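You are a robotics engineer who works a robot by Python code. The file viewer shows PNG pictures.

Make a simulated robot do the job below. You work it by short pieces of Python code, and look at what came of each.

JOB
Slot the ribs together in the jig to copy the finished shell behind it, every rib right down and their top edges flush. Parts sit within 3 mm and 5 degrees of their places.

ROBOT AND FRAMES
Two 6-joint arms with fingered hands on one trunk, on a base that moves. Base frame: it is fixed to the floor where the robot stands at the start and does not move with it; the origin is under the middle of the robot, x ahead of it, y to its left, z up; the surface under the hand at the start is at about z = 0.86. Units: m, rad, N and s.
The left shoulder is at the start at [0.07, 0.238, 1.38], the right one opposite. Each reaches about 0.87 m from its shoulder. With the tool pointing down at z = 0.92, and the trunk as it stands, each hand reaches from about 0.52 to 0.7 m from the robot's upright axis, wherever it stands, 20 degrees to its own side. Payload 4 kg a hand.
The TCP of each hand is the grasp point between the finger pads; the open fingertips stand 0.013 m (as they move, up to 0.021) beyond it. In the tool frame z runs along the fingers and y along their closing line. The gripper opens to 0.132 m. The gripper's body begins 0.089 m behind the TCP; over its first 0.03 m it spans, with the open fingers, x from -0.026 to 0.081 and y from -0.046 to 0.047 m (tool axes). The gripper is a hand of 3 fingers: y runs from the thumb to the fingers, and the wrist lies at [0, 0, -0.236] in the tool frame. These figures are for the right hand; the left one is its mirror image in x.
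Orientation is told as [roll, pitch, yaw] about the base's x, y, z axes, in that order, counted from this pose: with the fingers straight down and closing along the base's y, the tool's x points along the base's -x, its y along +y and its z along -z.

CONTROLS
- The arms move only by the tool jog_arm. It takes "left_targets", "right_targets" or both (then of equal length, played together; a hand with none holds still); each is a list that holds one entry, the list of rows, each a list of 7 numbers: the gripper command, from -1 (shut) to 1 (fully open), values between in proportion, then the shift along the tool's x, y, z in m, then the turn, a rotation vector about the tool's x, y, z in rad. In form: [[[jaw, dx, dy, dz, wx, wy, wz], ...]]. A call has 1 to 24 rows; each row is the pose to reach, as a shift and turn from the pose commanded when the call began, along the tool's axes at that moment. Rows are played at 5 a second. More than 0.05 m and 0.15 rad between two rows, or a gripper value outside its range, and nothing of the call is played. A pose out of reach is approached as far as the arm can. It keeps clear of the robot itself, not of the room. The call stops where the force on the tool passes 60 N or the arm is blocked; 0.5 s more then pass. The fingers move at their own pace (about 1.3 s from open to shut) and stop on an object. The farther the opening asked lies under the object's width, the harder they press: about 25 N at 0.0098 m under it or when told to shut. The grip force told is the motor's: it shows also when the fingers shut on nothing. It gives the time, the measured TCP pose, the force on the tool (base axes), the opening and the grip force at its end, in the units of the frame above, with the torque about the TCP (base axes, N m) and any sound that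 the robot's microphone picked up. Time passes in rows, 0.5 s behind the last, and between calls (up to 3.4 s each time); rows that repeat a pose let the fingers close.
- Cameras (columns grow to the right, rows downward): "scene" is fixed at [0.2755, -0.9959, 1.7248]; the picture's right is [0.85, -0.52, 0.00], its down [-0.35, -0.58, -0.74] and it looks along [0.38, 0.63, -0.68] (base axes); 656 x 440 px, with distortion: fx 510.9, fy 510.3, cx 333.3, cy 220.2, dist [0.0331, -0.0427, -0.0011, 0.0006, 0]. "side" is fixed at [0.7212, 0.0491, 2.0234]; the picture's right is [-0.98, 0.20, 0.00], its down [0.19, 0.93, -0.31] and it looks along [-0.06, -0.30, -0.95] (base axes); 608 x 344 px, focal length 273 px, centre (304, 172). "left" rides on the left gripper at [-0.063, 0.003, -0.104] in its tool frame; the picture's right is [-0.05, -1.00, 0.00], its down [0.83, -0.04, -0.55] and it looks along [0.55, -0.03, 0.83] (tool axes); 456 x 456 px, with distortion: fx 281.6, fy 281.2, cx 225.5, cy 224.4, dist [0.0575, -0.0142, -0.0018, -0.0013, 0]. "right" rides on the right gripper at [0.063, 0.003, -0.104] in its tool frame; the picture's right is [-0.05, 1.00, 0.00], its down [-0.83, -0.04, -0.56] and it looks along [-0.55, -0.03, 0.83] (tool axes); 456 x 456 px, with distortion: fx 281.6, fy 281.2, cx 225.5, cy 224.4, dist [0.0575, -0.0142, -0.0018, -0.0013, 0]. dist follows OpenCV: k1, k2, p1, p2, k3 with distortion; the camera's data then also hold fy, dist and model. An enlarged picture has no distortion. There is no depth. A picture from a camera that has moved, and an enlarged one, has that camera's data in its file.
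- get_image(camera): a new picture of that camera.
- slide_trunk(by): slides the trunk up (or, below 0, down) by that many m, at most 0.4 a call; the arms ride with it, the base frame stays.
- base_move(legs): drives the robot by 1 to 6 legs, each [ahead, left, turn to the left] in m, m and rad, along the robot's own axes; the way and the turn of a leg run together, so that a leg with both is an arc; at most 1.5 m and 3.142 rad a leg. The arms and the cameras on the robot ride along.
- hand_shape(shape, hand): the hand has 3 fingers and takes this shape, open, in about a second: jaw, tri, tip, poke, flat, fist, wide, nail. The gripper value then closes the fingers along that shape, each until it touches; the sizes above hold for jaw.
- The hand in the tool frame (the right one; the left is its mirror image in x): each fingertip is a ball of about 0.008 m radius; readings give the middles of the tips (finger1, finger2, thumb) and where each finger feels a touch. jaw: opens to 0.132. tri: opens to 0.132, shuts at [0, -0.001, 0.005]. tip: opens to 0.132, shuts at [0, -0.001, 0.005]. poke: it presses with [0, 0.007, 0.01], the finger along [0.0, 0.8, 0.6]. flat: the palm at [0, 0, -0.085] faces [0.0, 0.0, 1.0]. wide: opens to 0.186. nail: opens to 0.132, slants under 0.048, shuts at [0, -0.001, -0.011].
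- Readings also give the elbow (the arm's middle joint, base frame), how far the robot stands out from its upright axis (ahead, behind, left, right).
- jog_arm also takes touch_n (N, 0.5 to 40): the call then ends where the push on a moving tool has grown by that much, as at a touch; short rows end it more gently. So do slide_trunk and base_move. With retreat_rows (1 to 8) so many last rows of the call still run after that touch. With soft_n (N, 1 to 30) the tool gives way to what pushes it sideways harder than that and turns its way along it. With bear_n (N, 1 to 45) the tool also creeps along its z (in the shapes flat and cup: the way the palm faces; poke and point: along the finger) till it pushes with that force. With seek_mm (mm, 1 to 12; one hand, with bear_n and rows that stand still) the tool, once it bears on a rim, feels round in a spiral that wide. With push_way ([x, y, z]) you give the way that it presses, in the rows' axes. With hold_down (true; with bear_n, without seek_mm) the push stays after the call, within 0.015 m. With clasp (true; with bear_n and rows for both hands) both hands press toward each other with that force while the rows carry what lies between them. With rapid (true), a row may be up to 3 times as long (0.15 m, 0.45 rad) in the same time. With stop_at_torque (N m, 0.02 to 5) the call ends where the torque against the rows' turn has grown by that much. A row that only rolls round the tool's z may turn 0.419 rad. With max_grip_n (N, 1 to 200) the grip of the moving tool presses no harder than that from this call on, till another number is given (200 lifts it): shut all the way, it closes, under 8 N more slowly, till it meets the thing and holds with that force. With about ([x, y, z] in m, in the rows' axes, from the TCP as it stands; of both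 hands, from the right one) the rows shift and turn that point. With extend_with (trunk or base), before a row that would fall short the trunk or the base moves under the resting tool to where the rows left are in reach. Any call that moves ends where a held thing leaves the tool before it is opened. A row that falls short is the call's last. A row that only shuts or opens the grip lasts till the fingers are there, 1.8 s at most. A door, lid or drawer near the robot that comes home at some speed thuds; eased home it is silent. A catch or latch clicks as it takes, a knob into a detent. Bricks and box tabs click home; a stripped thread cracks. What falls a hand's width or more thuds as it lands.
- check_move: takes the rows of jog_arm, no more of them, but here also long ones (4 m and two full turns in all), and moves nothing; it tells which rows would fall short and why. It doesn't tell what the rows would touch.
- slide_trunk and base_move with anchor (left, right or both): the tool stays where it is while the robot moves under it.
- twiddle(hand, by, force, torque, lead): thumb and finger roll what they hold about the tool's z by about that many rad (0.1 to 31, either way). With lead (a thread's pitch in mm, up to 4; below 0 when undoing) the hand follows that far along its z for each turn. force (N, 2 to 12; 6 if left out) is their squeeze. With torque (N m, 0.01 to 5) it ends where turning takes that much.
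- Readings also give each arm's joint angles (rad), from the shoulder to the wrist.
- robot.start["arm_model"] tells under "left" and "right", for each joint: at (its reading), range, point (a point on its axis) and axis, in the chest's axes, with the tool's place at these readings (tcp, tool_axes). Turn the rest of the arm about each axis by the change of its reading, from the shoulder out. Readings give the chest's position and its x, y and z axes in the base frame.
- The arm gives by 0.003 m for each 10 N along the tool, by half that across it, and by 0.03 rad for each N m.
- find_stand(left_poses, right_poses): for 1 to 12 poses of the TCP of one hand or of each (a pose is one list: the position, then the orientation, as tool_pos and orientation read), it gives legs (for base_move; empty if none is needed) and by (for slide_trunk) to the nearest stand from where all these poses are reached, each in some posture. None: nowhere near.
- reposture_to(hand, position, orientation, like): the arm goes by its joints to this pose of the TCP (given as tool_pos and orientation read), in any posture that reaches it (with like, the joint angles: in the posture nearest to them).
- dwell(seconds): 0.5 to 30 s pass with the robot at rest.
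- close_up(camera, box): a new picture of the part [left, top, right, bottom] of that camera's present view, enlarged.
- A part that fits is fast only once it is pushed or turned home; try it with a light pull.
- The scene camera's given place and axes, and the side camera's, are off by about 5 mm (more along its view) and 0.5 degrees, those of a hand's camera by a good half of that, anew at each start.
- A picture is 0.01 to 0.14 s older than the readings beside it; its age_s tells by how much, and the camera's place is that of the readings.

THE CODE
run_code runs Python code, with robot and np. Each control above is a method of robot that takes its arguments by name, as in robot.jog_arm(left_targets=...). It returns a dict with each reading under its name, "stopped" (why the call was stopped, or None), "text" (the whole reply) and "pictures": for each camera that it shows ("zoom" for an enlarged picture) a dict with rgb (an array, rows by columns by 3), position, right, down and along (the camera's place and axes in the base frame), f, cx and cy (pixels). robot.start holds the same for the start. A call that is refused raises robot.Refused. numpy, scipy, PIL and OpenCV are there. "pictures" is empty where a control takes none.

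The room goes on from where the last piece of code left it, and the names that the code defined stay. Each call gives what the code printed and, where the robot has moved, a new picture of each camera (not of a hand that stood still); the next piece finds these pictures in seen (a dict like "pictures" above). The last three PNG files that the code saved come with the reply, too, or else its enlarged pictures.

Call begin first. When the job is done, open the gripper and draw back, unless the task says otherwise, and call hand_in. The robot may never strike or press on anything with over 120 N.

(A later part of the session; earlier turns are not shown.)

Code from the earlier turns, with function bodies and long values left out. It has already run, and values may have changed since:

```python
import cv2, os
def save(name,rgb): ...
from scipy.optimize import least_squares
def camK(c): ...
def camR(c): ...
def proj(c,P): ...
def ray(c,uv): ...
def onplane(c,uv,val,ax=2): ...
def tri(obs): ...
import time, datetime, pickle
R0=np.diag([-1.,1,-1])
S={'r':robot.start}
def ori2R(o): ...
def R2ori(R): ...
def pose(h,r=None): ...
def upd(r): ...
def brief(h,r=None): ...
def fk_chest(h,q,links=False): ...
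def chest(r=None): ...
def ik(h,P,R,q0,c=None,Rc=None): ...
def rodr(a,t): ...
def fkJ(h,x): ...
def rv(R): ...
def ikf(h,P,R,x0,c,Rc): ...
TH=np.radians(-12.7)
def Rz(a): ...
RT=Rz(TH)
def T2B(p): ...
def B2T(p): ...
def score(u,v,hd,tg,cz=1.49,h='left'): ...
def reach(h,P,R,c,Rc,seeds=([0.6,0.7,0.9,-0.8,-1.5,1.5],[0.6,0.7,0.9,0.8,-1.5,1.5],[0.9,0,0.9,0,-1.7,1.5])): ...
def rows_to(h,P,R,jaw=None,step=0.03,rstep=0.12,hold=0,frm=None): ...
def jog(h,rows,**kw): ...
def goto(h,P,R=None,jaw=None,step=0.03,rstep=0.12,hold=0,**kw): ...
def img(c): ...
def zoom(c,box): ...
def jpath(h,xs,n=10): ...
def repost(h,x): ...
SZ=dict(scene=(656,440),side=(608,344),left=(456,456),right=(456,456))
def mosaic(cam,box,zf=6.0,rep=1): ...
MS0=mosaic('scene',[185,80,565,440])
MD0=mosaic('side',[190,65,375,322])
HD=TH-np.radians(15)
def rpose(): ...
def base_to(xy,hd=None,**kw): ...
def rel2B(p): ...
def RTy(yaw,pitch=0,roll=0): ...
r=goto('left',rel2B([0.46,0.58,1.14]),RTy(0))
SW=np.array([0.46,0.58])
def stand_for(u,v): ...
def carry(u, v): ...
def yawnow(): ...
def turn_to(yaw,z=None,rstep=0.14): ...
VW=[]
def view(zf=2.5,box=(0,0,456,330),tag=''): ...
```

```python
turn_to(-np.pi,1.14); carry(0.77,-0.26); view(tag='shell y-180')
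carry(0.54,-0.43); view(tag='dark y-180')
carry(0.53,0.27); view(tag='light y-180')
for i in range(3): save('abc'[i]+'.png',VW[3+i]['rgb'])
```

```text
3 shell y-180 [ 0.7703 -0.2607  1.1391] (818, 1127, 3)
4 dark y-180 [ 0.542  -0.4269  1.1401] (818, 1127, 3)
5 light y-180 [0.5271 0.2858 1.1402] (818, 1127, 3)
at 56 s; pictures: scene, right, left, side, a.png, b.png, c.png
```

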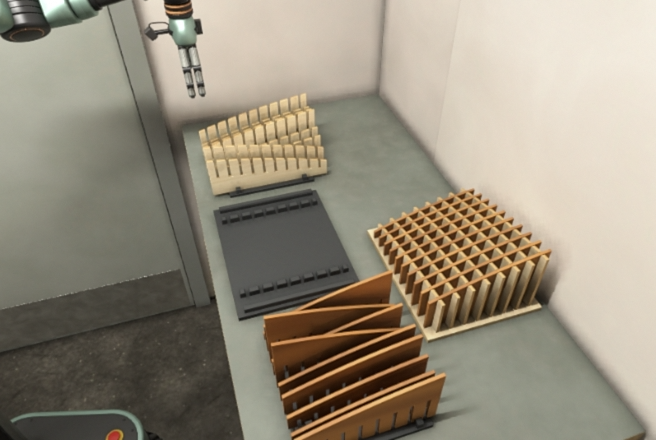

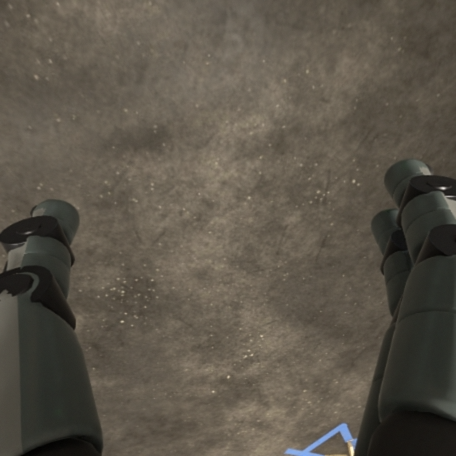

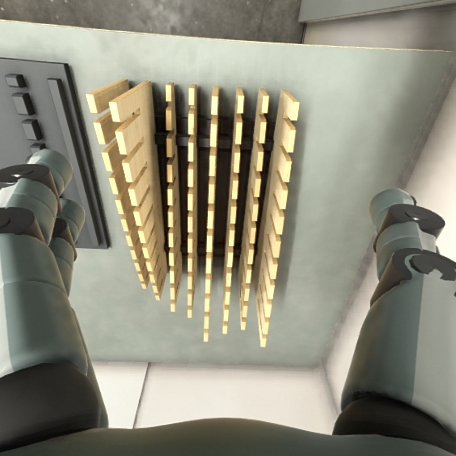

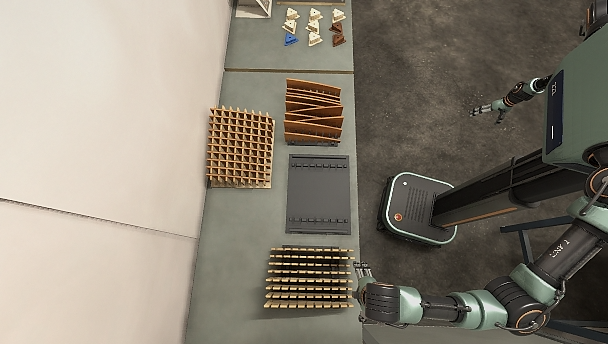

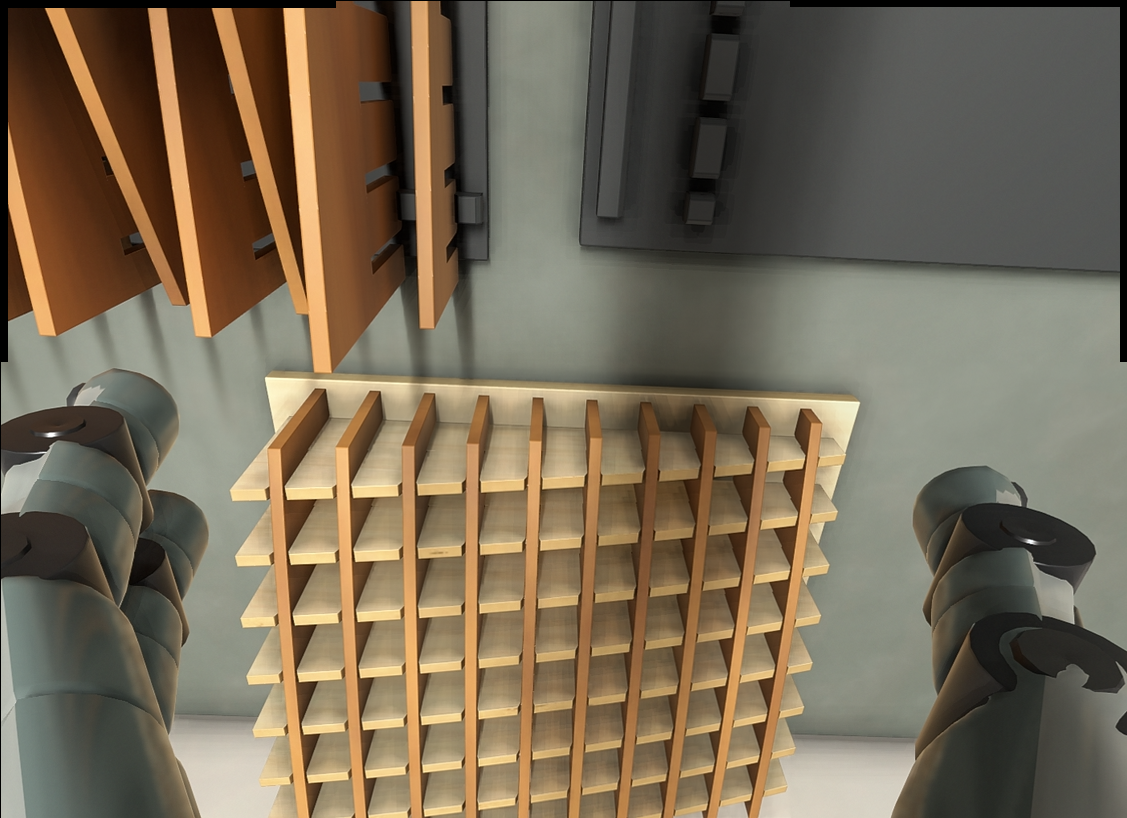

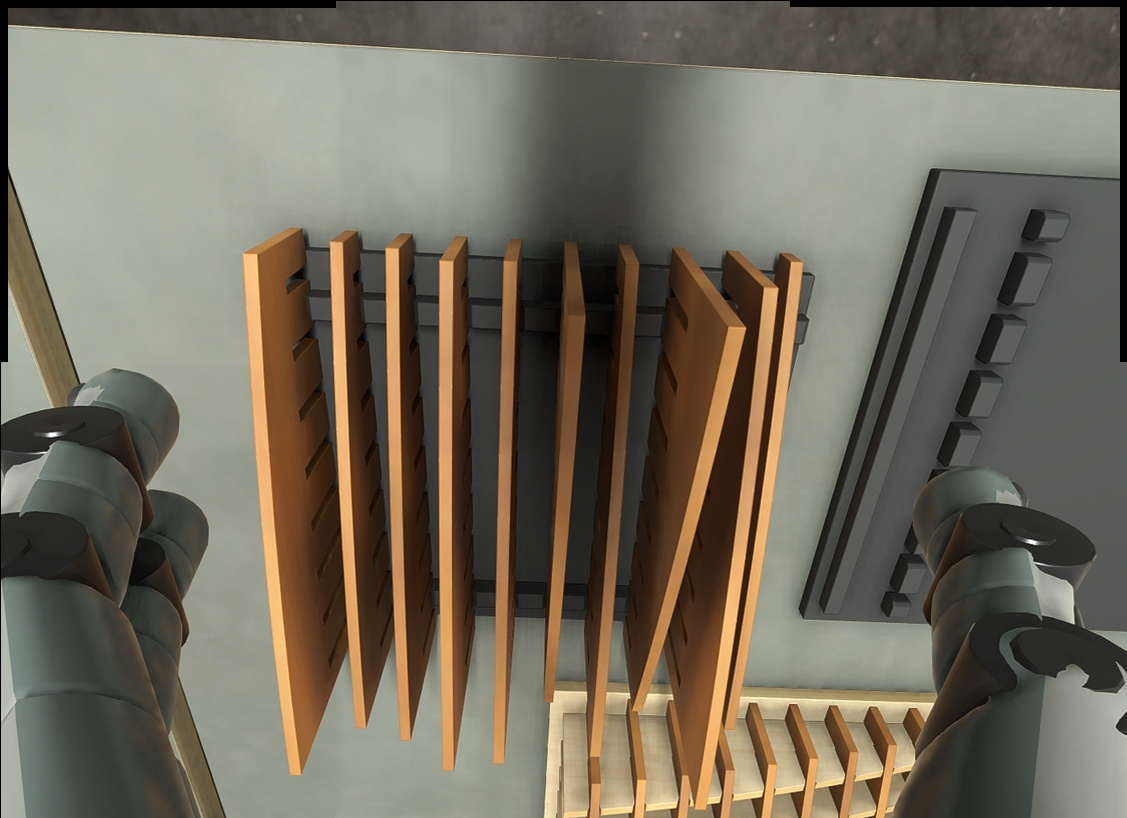

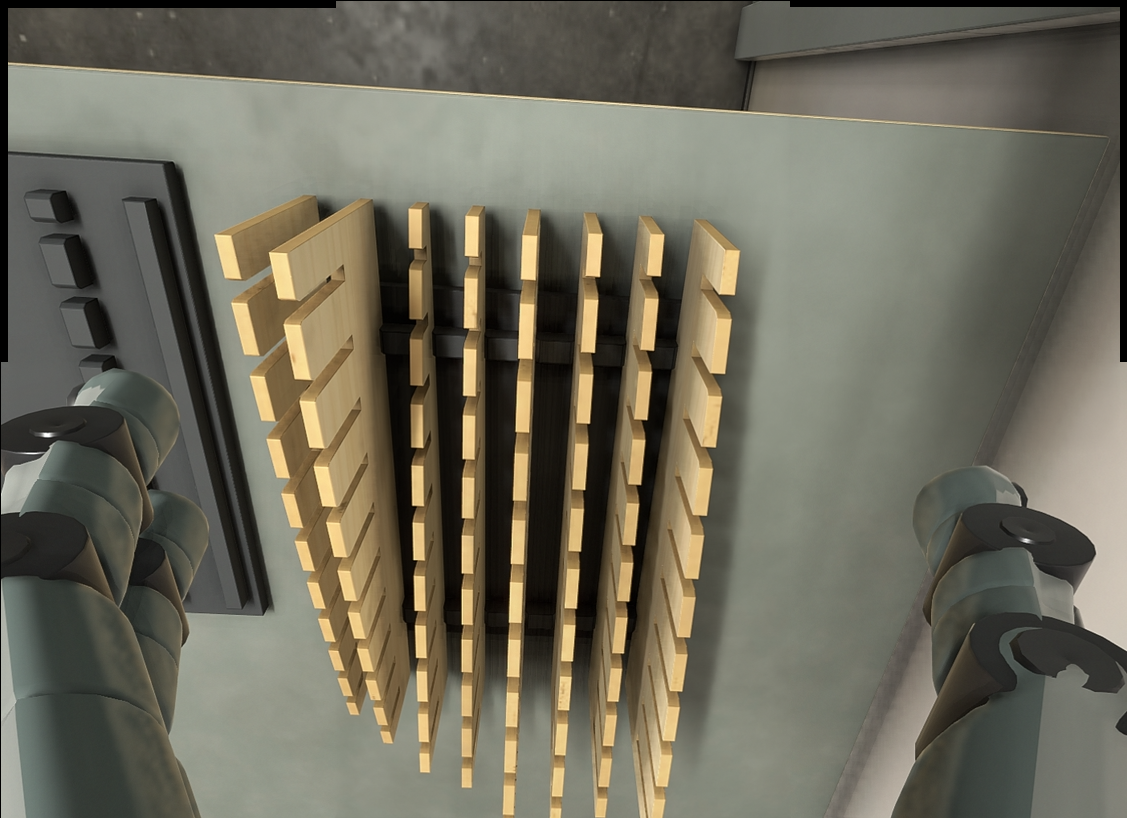

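```python
carry(0.65,0.08); turn_to(-np.pi/2,1.14); view(tag='light y-90')
turn_to(0,1.14); carry(0.78,0.25); view(tag='light y0')
carry(0.77,-0.43); view(tag='dark y0')
carry(0.66,-0.05); turn_to(1.1,1.12); view(tag='jig y63')
for i in range(3): save('abc'[i]+'.png',VW[6+i]['rgb'])
```

```text
6 light y-90 [0.6515 0.084  1.1401] (818, 1127, 3)
7 light y0 [0.7817 0.2447 1.1385] (818, 1127, 3)
8 dark y0 [ 0.7712 -0.4213  1.1405] (818, 1127, 3)
9 jig y63 [ 0.6505 -0.0485  1.1207] (818, 1127, 3)
at 76 s; pictures: scene, right, left, side, a.png, b.png, c.png
```

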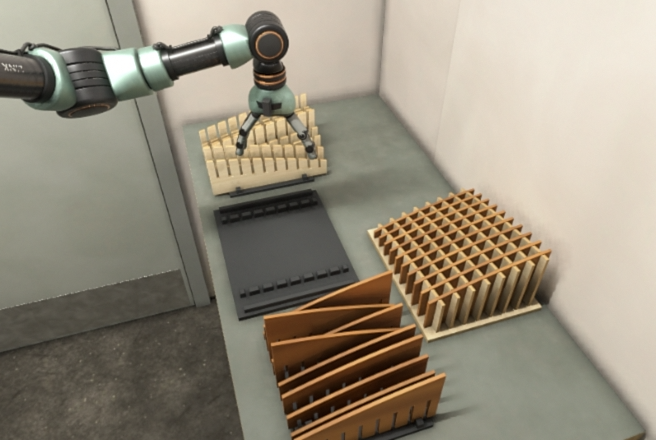

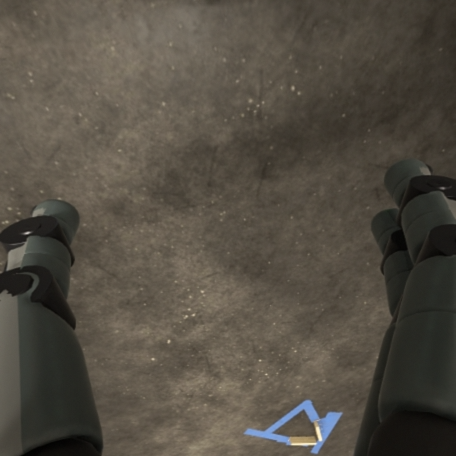

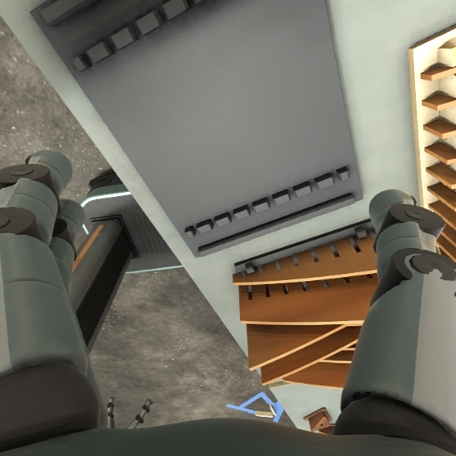

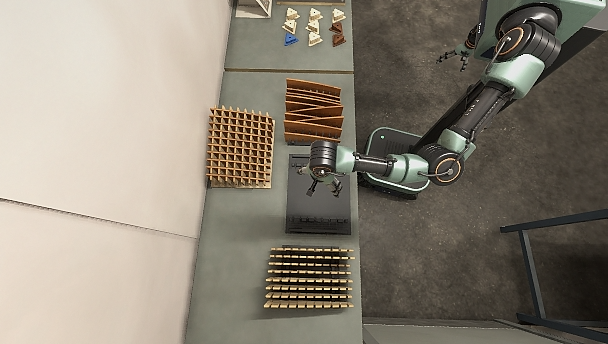

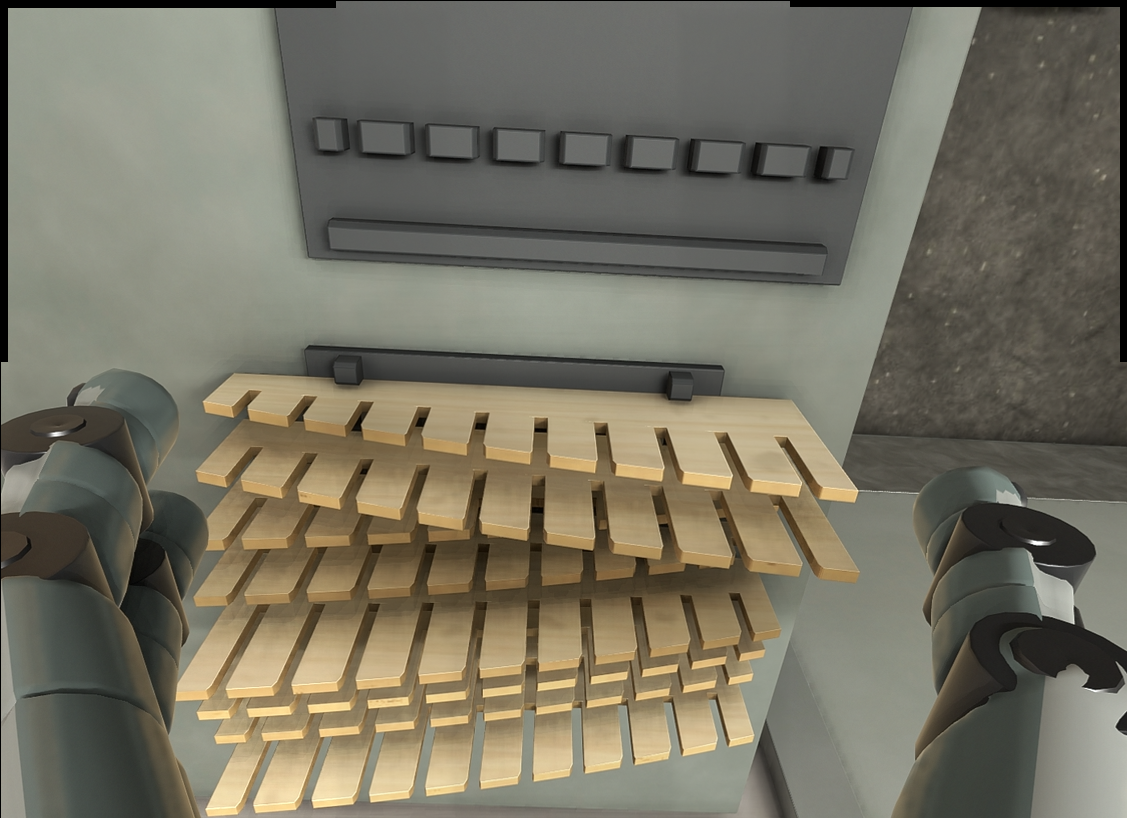

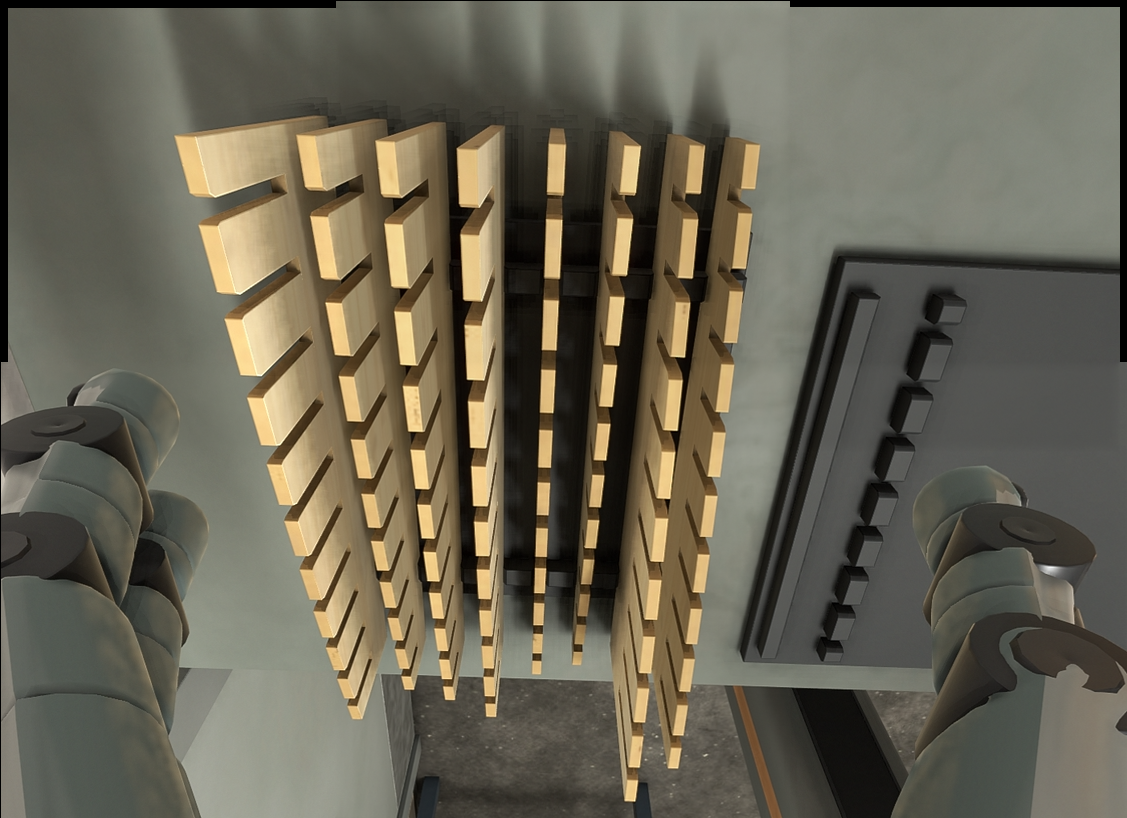

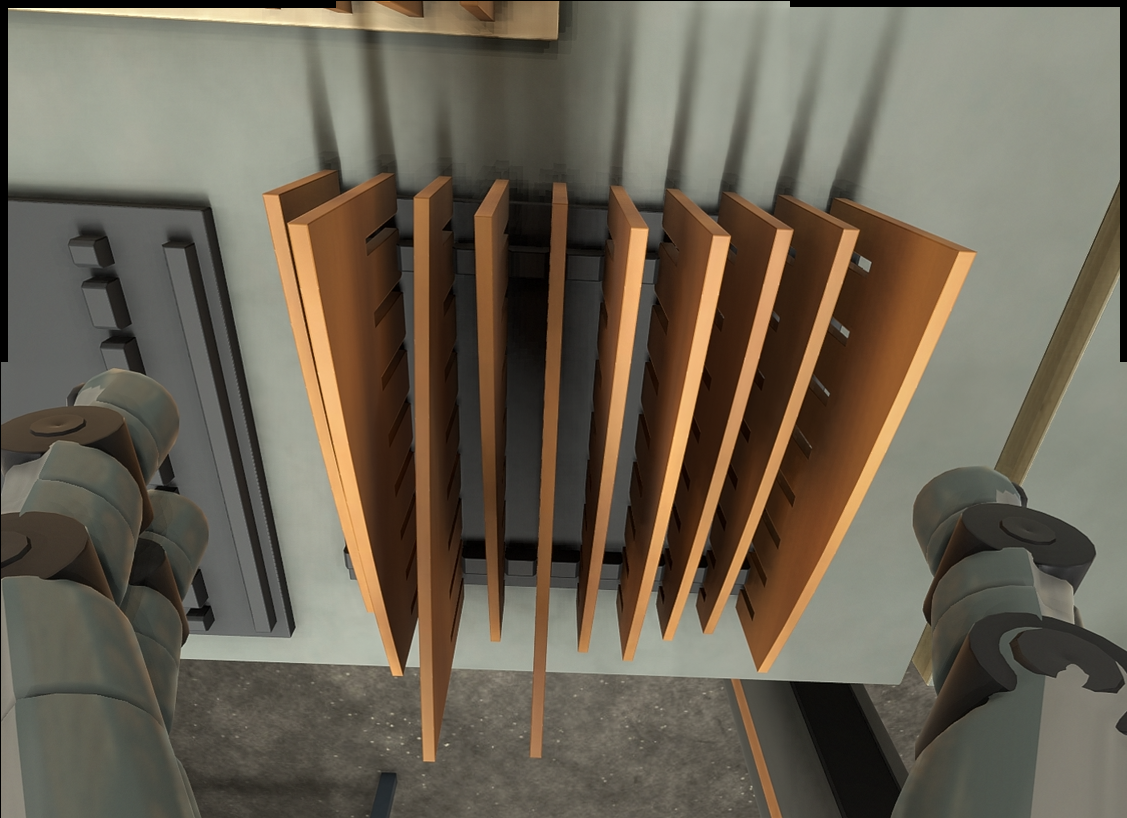

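```python
OBS={}
def ob(cam,d):
    for k,uv in d.items(): OBS.setdefault(k,[]).append((cam,uv))
ob(0,dict(C=(105,201),B=(957,246),A=(803,708),D=(237,686)))
ob(1,dict(B=(239,71),A=(892,112),D=(735,708),C=(339,693)))
ob(2,dict(A=(160,109),D=(984,157),C=(823,637),B=(270,616)))
ob(3,dict(B=(580,244),D0f=(427,328),D1f=(322,373),D3f=(203,337),D4f=(180,305),D5f=(47,335)))
ob(4,dict(A=(940,170),B=(805,618))); ob(5,dict(D=(163,162),C=(262,614))); ob(6,dict(C=(308,257),D=(840,284)))
ob(7,dict(C=(846,262),D=(746,661))); ob(8,dict(B=(205,208),A=(290,637)))
ob('S',dict(D=(170,786),C=(786,661),A=(319,1434))); ob('D',dict(B=(597,534),A=(956,543),D=(967,1019),C=(574,1009)))
def seq(cam,pre,suf,idx,pts): ob(cam,{f'{pre}{i}{suf}':p for i,p in zip(idx,pts)})
R9=range(9,-1,-1)
seq(4,'D','n',R9,[(251,253),(337,241),(392,249),(446,261),(510,260),(576,315),(630,264),(737,327),(769,288),(796,261)])
seq(4,'D','f',R9,[(295,774),(361,727),(405,740),(448,771),(499,763),(548,702),(595,757),(636,711),(700,808),(730,729)])
seq(8,'D','f',range(10),[(272,195),(298,224),(422,198),(483,216),(559,204),(639,227),(720,236),(783,230),(850,230),(967,252)])
seq(8,'D','n',range(1,10),[(397,675),(429,761),(495,641),(536,757),(583,652),(628,660),(667,640),(708,633),(763,671)])
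seq('D','D','f',[9,8,7,6,5,3,1,0],[(579,82),(580,142),(577,166),(574,182),(573,219),(570,290),(562,336),(566,408)])
seq('D','D','n',[9,8,7,4,2,1,0],[(907,143),(902,197),(903,221),(923,247),(925,312),(913,385),(904,452)])
seq('S','D','f',[1,3,5,6,7,8,9],[(420+x,1100+y) for x,y in [(825,51),(885,250),(963,376),(1007,438),(1039,555),(1078,652),(1142,670)]])
seq('S','D','n',[2,4,5,6,7],[(420+x,1100+y) for x,y in [(53,330),(96,493),(141,735),(162,808),(191,931)]])
seq(5,'L','n',range(8),[(223,236),(278,253),(415,208),(471,213),(530,236),(595,233),(657,233),(733,251)])
seq(5,'L','f',range(5),[(353,714),(388,742),(425,772),(467,787),(508,815)])
seq(7,'L','f',range(7,-1,-1),[(184,136),(305,136),(385,141),(466,150),(557,143),(632,146),(697,142),(752,144)])
seq(7,'L','n',range(7,-1,-1),[(356,718),(408,689),(449,700),(491,716),(537,673),(577,665),(630,801),(674,768)])
seq('D','L','f',range(8),[(487,1104),(480,1147),(472,1191),(467,1239),(456,1291),(455,1340),(453,1388),(444,1447)])
seq('D','L','n',range(8),[(982,1114),(990,1159),(962,1205),(966,1250),(977,1299),(974,1346),(973,1392),(982,1446)])
seq('S','L','f',range(8),[(850,484),(831,406),(812,333),(794,283),(775,179),(758,175),(743,161),(726,84)])
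seq('S','L','n',[0,1,7],[(130,490),(111,407),(84,314)])
seq(6,'L','f',[0,1,3,4,5,6,7],[(204,406),(196,476),(194,600),(176,696),(198,715),(215,739),(206,810)])
seq(6,'L','n',[0,1,4,7],[(857,494),(859,575),(780,633),(754,739)])
ob(2,dict(Sp=(526,709))); ob(3,dict(Sp=(859,402),Sm=(265,377))); ob('S',dict(Sp=(1096,905),Sm=(1456,1567))); ob('D',dict(Sp=(484,740),Sm=(510,332))); ob(8,dict(Sp=(0,0))); OBS['Sp'].pop()
CAMS={i:v for i,v in enumerate(VW)}; CAMS['S']=MS0; CAMS['D']=MD0
def nomT(c): return camR(c)@RT, B2T(c['position'])   # rows: right,down,along in table frame
def corr(Rc,o,d): return cv2.Rodrigues(np.array(d[3:6],float))[0]@Rc, o+Rc.T@d[:3]
def pj(c,Rc,o,P):
    Q=(np.atleast_2d(P)-o)@Rc.T; return np.c_[c['f']*Q[:,0]/Q[:,2]+c['cx'],c['f']*Q[:,1]/Q[:,2]+c['cy']]
names=list(OBS); cams=[k for k in CAMS if k!=9]
P0=np.array([B2T(tri([(CAMS[c],uv) for c,uv in OBS[n]])[0]) for n in names])
NOM={k:nomT(CAMS[k]) for k in CAMS}
def unpack(x):
    he=x[:6]; C={}
    for i,k in enumerate(cams):
        d=x[6+6*i:12+6*i]; Rc,o=NOM[k]
        if not isinstance(k,str): Rc,o=corr(Rc,o,he)
        C[k]=corr(Rc,o,d)
    return he,C,x[6+6*len(cams):].reshape(-1,3)
def res(x,sep=False):
    he,C,P=unpack(x); r=[]
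    for n,p in zip(names,P):
        for k,uv in OBS[n]: r.append((pj(CAMS[k],*C[k],p)[0]-uv)/0.8)
    if sep: return r
    pr=[he/np.array([.003]*3+[.005]*3)]
    for i,k in enumerate(cams): pr.append(x[6+6*i:12+6*i]/(np.array([.006]*3+[.009]*3) if isinstance(k,str) else np.array([.0008]*3+[.002]*3)))
    return np.concatenate(r+pr)
s=least_squares(res,np.r_[np.zeros(6+6*len(cams)),P0.ravel()],loss='soft_l1',x_scale=1e-3)
he,C,P=unpack(s.x); PT=dict(zip(names,P))
print('he',he*1000)
for i,k in enumerate(cams): print(k,s.x[6+6*i:12+6*i]*1000)
rr=res(s.x,True); i=0
for n in names:
    e=[]
    for k,uv in OBS[n]: e.append('%s:%.1f'%(k,0.8*np.linalg.norm(rr[i]))); i+=1
    print(n,PT[n],' '.join(e))
```

```text
he [ 0.3913  1.4664 -1.7709 -0.9451  4.1341 -3.5182]
0 [-0.1713 -0.2576 -0.0331 -0.6991  1.0234  0.0661]
1 [ 0.1278 -0.086   0.1483 -0.4255 -0.3868  1.6314]
2 [-0.1794 -0.017   0.2113 -0.3573  0.5765 -2.0008]
3 [-0.3324  0.1177  0.1792  0.4009  0.5736  0.465 ]
4 [-0.055  -0.2532  0.0641 -0.707   1.2178  0.4892]
5 [ 0.0753  0.2988 -0.5421  2.7483 -4.9933 -0.2389]
6 [ 0.5421  0.2377  0.2695 -1.4993 -0.728  -1.3641]
7 [ 0.2977 -0.1358  0.0887  1.7998 -0.1845 -0.0598]
8 [-0.2033  0.198  -0.7824 -0.2028  0.5809  0.1216]
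S [0.9582 1.7275 2.71   0.931  2.115  3.5759]
D [-0.551   3.7941  6.3698  1.6162  3.3656 -0.7881]
C [0.7759 0.1003 0.8684] 0:0.4 1:1.3 2:0.5 5:0.4 6:1.2 7:1.2 S:1.0 D:0.9
B [ 0.7743 -0.2494  0.8682] 0:0.1 1:0.1 2:1.2 3:1.2 4:2.3 8:3.1 D:0.1
A [ 0.5049 -0.248   0.8686] 0:0.9 1:0.3 2:0.3 4:0.9 8:0.9 S:0.2 D:0.4
D [0.5066 0.1016 0.8683] 0:0.9 1:1.7 2:0.2 5:1.4 6:0.4 7:3.0 S:1.0 D:0.6
D0f [ 0.7941 -0.313   0.9516] 3:0.1 4:0.8 8:0.8 D:0.7
D1f [ 0.7942 -0.3402  1.0085] 3:0.5 4:0.5 8:0.4 D:1.1 S:0.3
D3f [ 0.794  -0.3942  0.9757] 3:0.2 4:0.9 8:0.4 D:0.4 S:0.8
D4f [ 0.7938 -0.4209  0.9347] 3:0.4 4:0.8 8:0.1
D5f [ 0.7937 -0.4483  0.9826] 3:0.6 4:0.6 8:1.2 D:0.4 S:0.2
D9n [ 0.5435 -0.5556  0.9288] 4:0.4 8:1.1 D:0.2
D8n [ 0.5435 -0.5286  0.895 ] 4:0.7 8:0.3 D:1.0
D7n [ 0.5439 -0.5014  0.9038] 4:0.5 8:0.5 D:1.0 S:0.5
D6n [ 0.5439 -0.4744  0.924 ] 4:0.6 8:0.5 S:0.6
D5n [ 0.5438 -0.4474  0.9179] 4:0.4 8:0.2 S:0.2
D4n [ 0.544  -0.4203  1.0004] 4:0.4 8:0.9 D:1.0 S:0.2
D3n [ 0.5444 -0.3939  0.911 ] 4:0.6 8:1.4
D2n [ 0.5444 -0.3662  1.005 ] 4:0.5 8:0.7 D:1.2 S:0.4
D1n [ 0.5447 -0.3398  0.9444] 4:0.4 8:1.6 D:0.5
D0n [ 0.5442 -0.3129  0.8877] 4:0.4 D:0.9
D9f [ 0.7933 -0.5563  0.995 ] 4:0.6 8:0.2 D:0.3 S:0.3
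D8f [ 0.7934 -0.529   0.9607] 4:0.8 8:0.2 D:0.3 S:0.4
D7f [ 0.7935 -0.502   0.9689] 4:0.7 8:0.8 D:0.5 S:0.4
D6f [ 0.7937 -0.4753  0.9889] 4:0.7 8:1.1 D:0.3 S:0.8
D2f [ 0.7941 -0.3675  0.9398] 4:0.5 8:0.3
L0n [0.5168 0.1672 0.973 ] 5:0.5 7:0.8 D:1.3 S:0.4 6:1.1
L1n [0.5166 0.1942 0.9964] 5:0.3 7:0.4 D:0.7 S:0.6 6:1.1
L2n [0.5165 0.2215 0.888 ] 5:0.1 7:0.5 D:0.3
L3n [0.516  0.2481 0.8965] 5:0.4 7:0.2 D:1.0
L4n [0.5172 0.2756 0.9374] 5:0.1 7:0.4 D:1.1 6:0.6
L5n [0.5169 0.3027 0.9242] 5:0.7 7:0.5 D:0.5
L6n [0.5169 0.3298 0.9156] 5:0.5 7:0.9 D:0.4
L7n [0.5174 0.357  0.9424] 5:0.7 7:0.6 D:1.7 S:0.6 6:0.9
L0f [0.8269 0.1662 0.9071] 5:1.8 7:0.9 D:0.5 S:1.1 6:0.3
L1f [0.8274 0.1935 0.9309] 5:0.7 7:1.1 D:0.8 S:0.3 6:0.3
L2f [0.827  0.2203 0.9534] 5:0.6 7:0.5 D:0.9 S:0.3
L3f [0.8273 0.2473 0.9633] 5:0.9 7:0.1 D:0.2 S:0.8 6:1.0
L4f [0.8268 0.2746 1.0014] 5:27.9 7:0.4 D:0.9 S:1.0 6:1.5
L7f [0.8276 0.3552 1.0075] 7:0.7 D:0.6 S:0.3 6:1.8
L6f [0.8273 0.3281 0.9817] 7:0.6 D:1.3 S:0.6 6:0.7
L5f [0.8273 0.3013 0.9891] 7:0.4 D:0.5 S:1.4 6:0.1
Sp [ 0.8494 -0.0879  0.8685] 2:0.3 3:0.5 S:0.4 D:0.2
Sm [ 0.8483 -0.4173  0.8686] 3:0.9 S:1.1 D:1.4
at 76 s; pictures: none, as the robot has not moved
```

```python
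pickle.dump(dict(VW=VW,MS0=MS0,MD0=MD0,PT=PT,C=C,he=he),open('/workdir/cal0.pkl','wb'))
HE=he.copy(); CFIX={'scene':s.x[6+6*cams.index('S'):12+6*cams.index('S')].copy(),'side':s.x[6+6*cams.index('D'):12+6*cams.index('D')].copy()}
def camT(c,cam=None):
    cam=cam or c['cam']; Rc,o=nomT(c)
    return corr(Rc,o,HE if cam=='left' else CFIX[cam])
def projT(c,P,cam=None): return pj(c,*camT(c,cam),P)
def ortho(c,org,e1,e2,w,h,res=0.0002,cam=None,CT=None):
    # rectify picture onto plane org + a e1 + b e2 (a right, b up), centred
    a=(np.arange(int(w/res))-int(w/res)/2)*res; b=-(np.arange(int(h/res))-int(h/res)/2)*res
    A,Bm=np.meshgrid(a,b); P=np.array(org)+A[...,None]*np.array(e1)+Bm[...,None]*np.array(e2)
    uv=pj(c,*(CT or camT(c,cam)),P.reshape(-1,3)).reshape(A.shape+(2,)).astype(np.float32)
    return cv2.remap(c['rgb'],uv[...,0],uv[...,1],cv2.INTER_CUBIC)
def look(cam,P,half=(50,35),zf=6,rep=1):
    c0=robot.start['pictures'][cam] if cam!='left' else img('left')
    uv=proj(c0,T2B(np.atleast_2d(P))); lo=uv.min(0)-half; hi=uv.max(0)+half; W,H=SZ[cam]
    return mosaic(cam,[max(lo[0],0),max(lo[1],0),min(hi[0],W),min(hi[1],H)],zf,rep)
def grid(im,res,step=0.01,col=(255,0,0)):
    im=im.copy(); h,w=im.shape[:2]; n=step/res; ov=im.copy()
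    for k in range(-40,41):
        x=int(round(w/2+k*n)); y=int(round(h/2+k*n))
        cv2.line(ov,(x,0),(x,h),col if k==0 else (0,160,255),1); cv2.line(ov,(0,y),(w,y),col if k==0 else (0,160,255),1)
    return cv2.addWeighted(im,0.6,ov,0.4,0)
def setjaw(j,**kw): return jog('left',[[j,0,0,0,0,0,0]]*2,**kw)
def w2j(w): return 2*w/0.132-1
turn_to(-np.pi/2,1.10); carry(0.56,-0.16)
ims=[]
for w in [0.03,0.016,0.006]:
    r=setjaw(w2j(w)); print(w,r['left_width'],r['left_fingertips'])
    p=B2T(pose('left')[0]); m=look('scene',[p,p+[0,0,0.1]],(45,15))
    ims.append(grid(ortho(m,p+[0,0,0.04],[1,0,0],[0,0,1],0.13,0.16,0.00025),0.00025))
save('a.png',np.hstack(ims))
```

```text
0.03 0.0285 [[-0.0119, 0.0227, 0.0055], [0.0107, 0.0223, 0.0055], [0.0004, -0.0237, 0.0039]]
0.016 0.017 [[-0.0118, 0.0162, 0.005], [0.0118, 0.016, 0.0051], [-0.0001, -0.0172, 0.004]]
0.006 0.0055 [[-0.0116, 0.0102, 0.0047], [0.012, 0.0101, 0.0054], [-0.0004, -0.0112, 0.0027]]
at 88 s; pictures: scene, right, left, side, a.png
```

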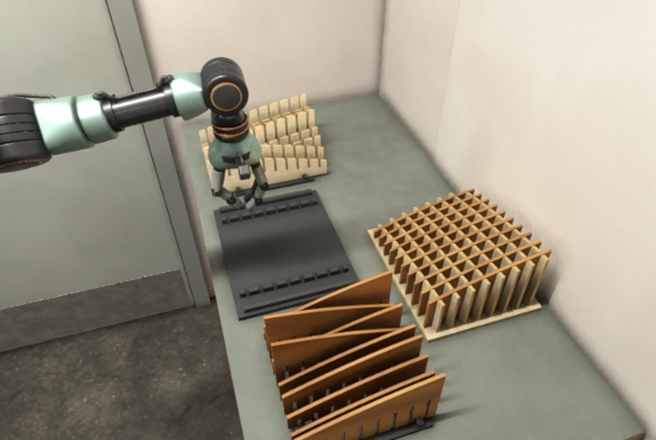

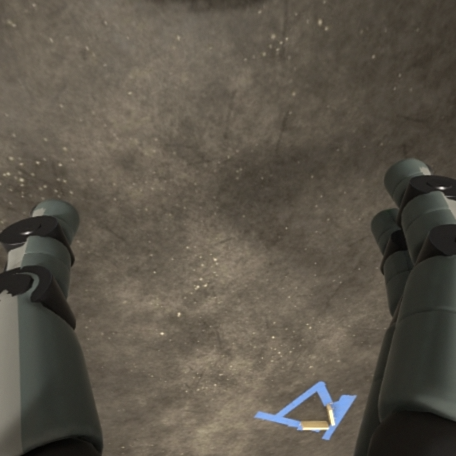

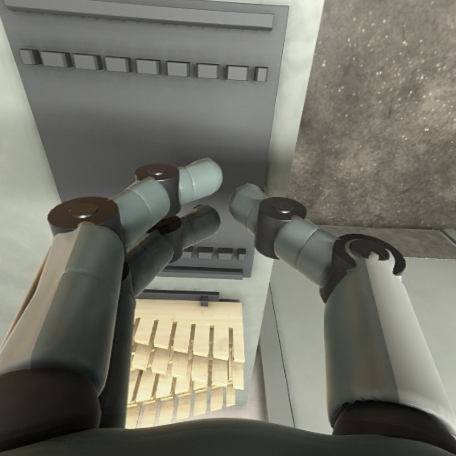

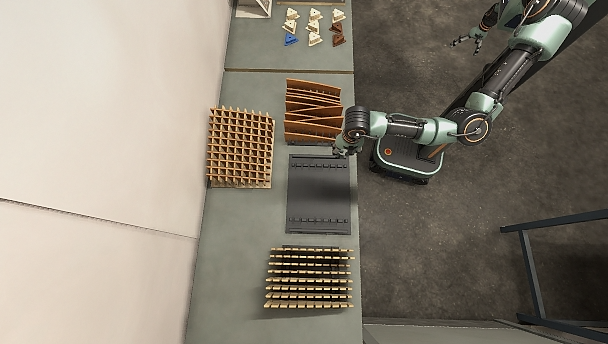

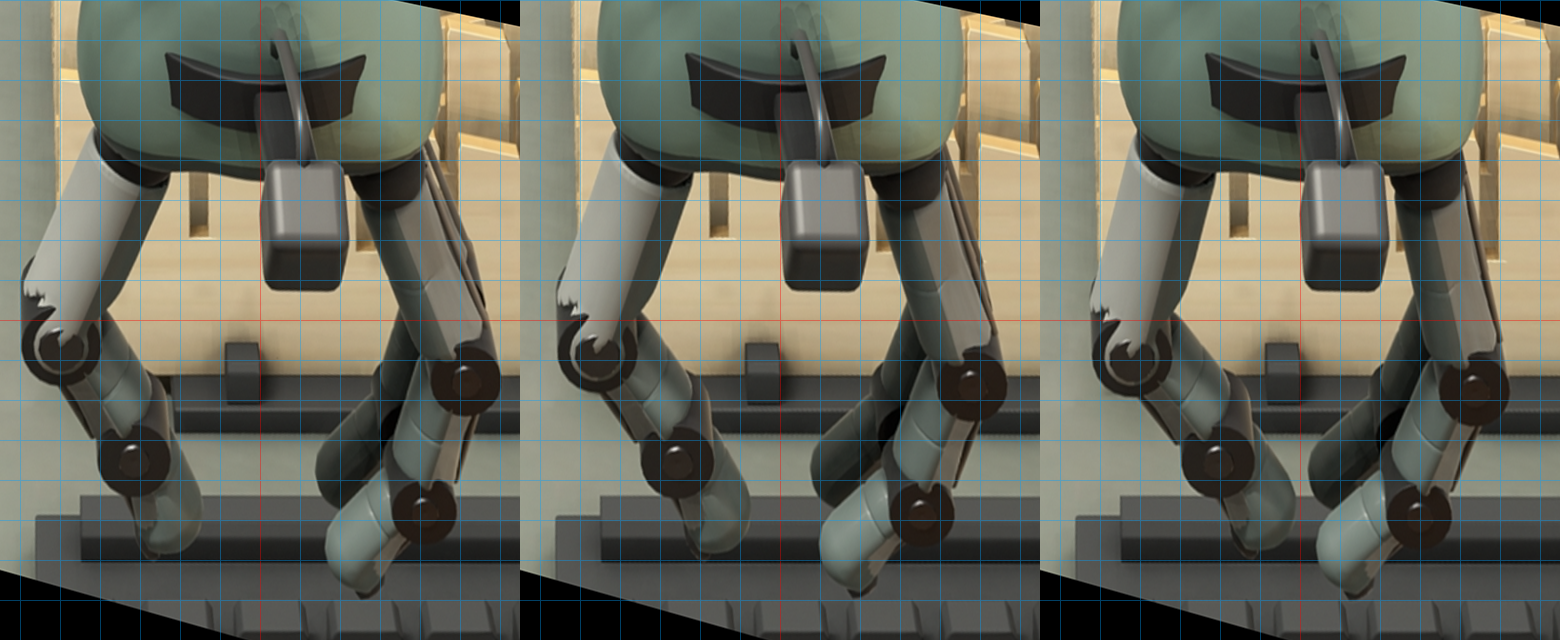

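```python
for k in C: CAMS[k]['CT']=C[k]
JC=(PT['A']+PT['B']+PT['C']+PT['D'])/4; JY=-0.0049
ju=np.array([np.cos(JY),np.sin(JY),0]); jv=np.array([-np.sin(JY),np.cos(JY),0]); ez=np.array([0,0,1.])
print(JC)
a=grid(ortho(VW[1],JC+jv*-0.135,ju,jv,0.28,0.09,0.0002,CT=C[1]),0.0002)
b=grid(ortho(VW[6],JC+jv*0.135,ju,jv,0.28,0.09,0.0002,CT=C[6]),0.0002)
save('a.png',np.clip(np.vstack([b,a])*1.8,0,255))
a=grid(ortho(MS0,JC+jv*-0.116+ez*0.005,ju,ez,0.26,0.04,0.0002,CT=C['S']),0.0002)
a=np.clip(a*2.0,0,255)
p=(PT['L0n']+PT['L0f'])/2; d=PT['L0f']-PT['L0n']; d[2]=0; d/=np.linalg.norm(d); p[2]=0.868+0.05
b=grid(ortho(MS0,p-0.003*jv,d,ez,0.325,0.13,0.00025,CT=C['S']),0.00025)
p=(PT['D9n']+PT['D9f'])/2; d=PT['D9f']-PT['D9n']; d[2]=0; d/=np.linalg.norm(d); p[2]=0.868+0.06
c=grid(ortho(MS0,p-0.003*jv,d,ez,0.26,0.15,0.0002,CT=C['S']),0.0002)
save('b.png',np.vstack([a,b[:,:1300]])); save('c.png',c)
```

```text
[ 0.6404 -0.0739  0.8684]
at 88 s; pictures: a.png, b.png, c.png
```

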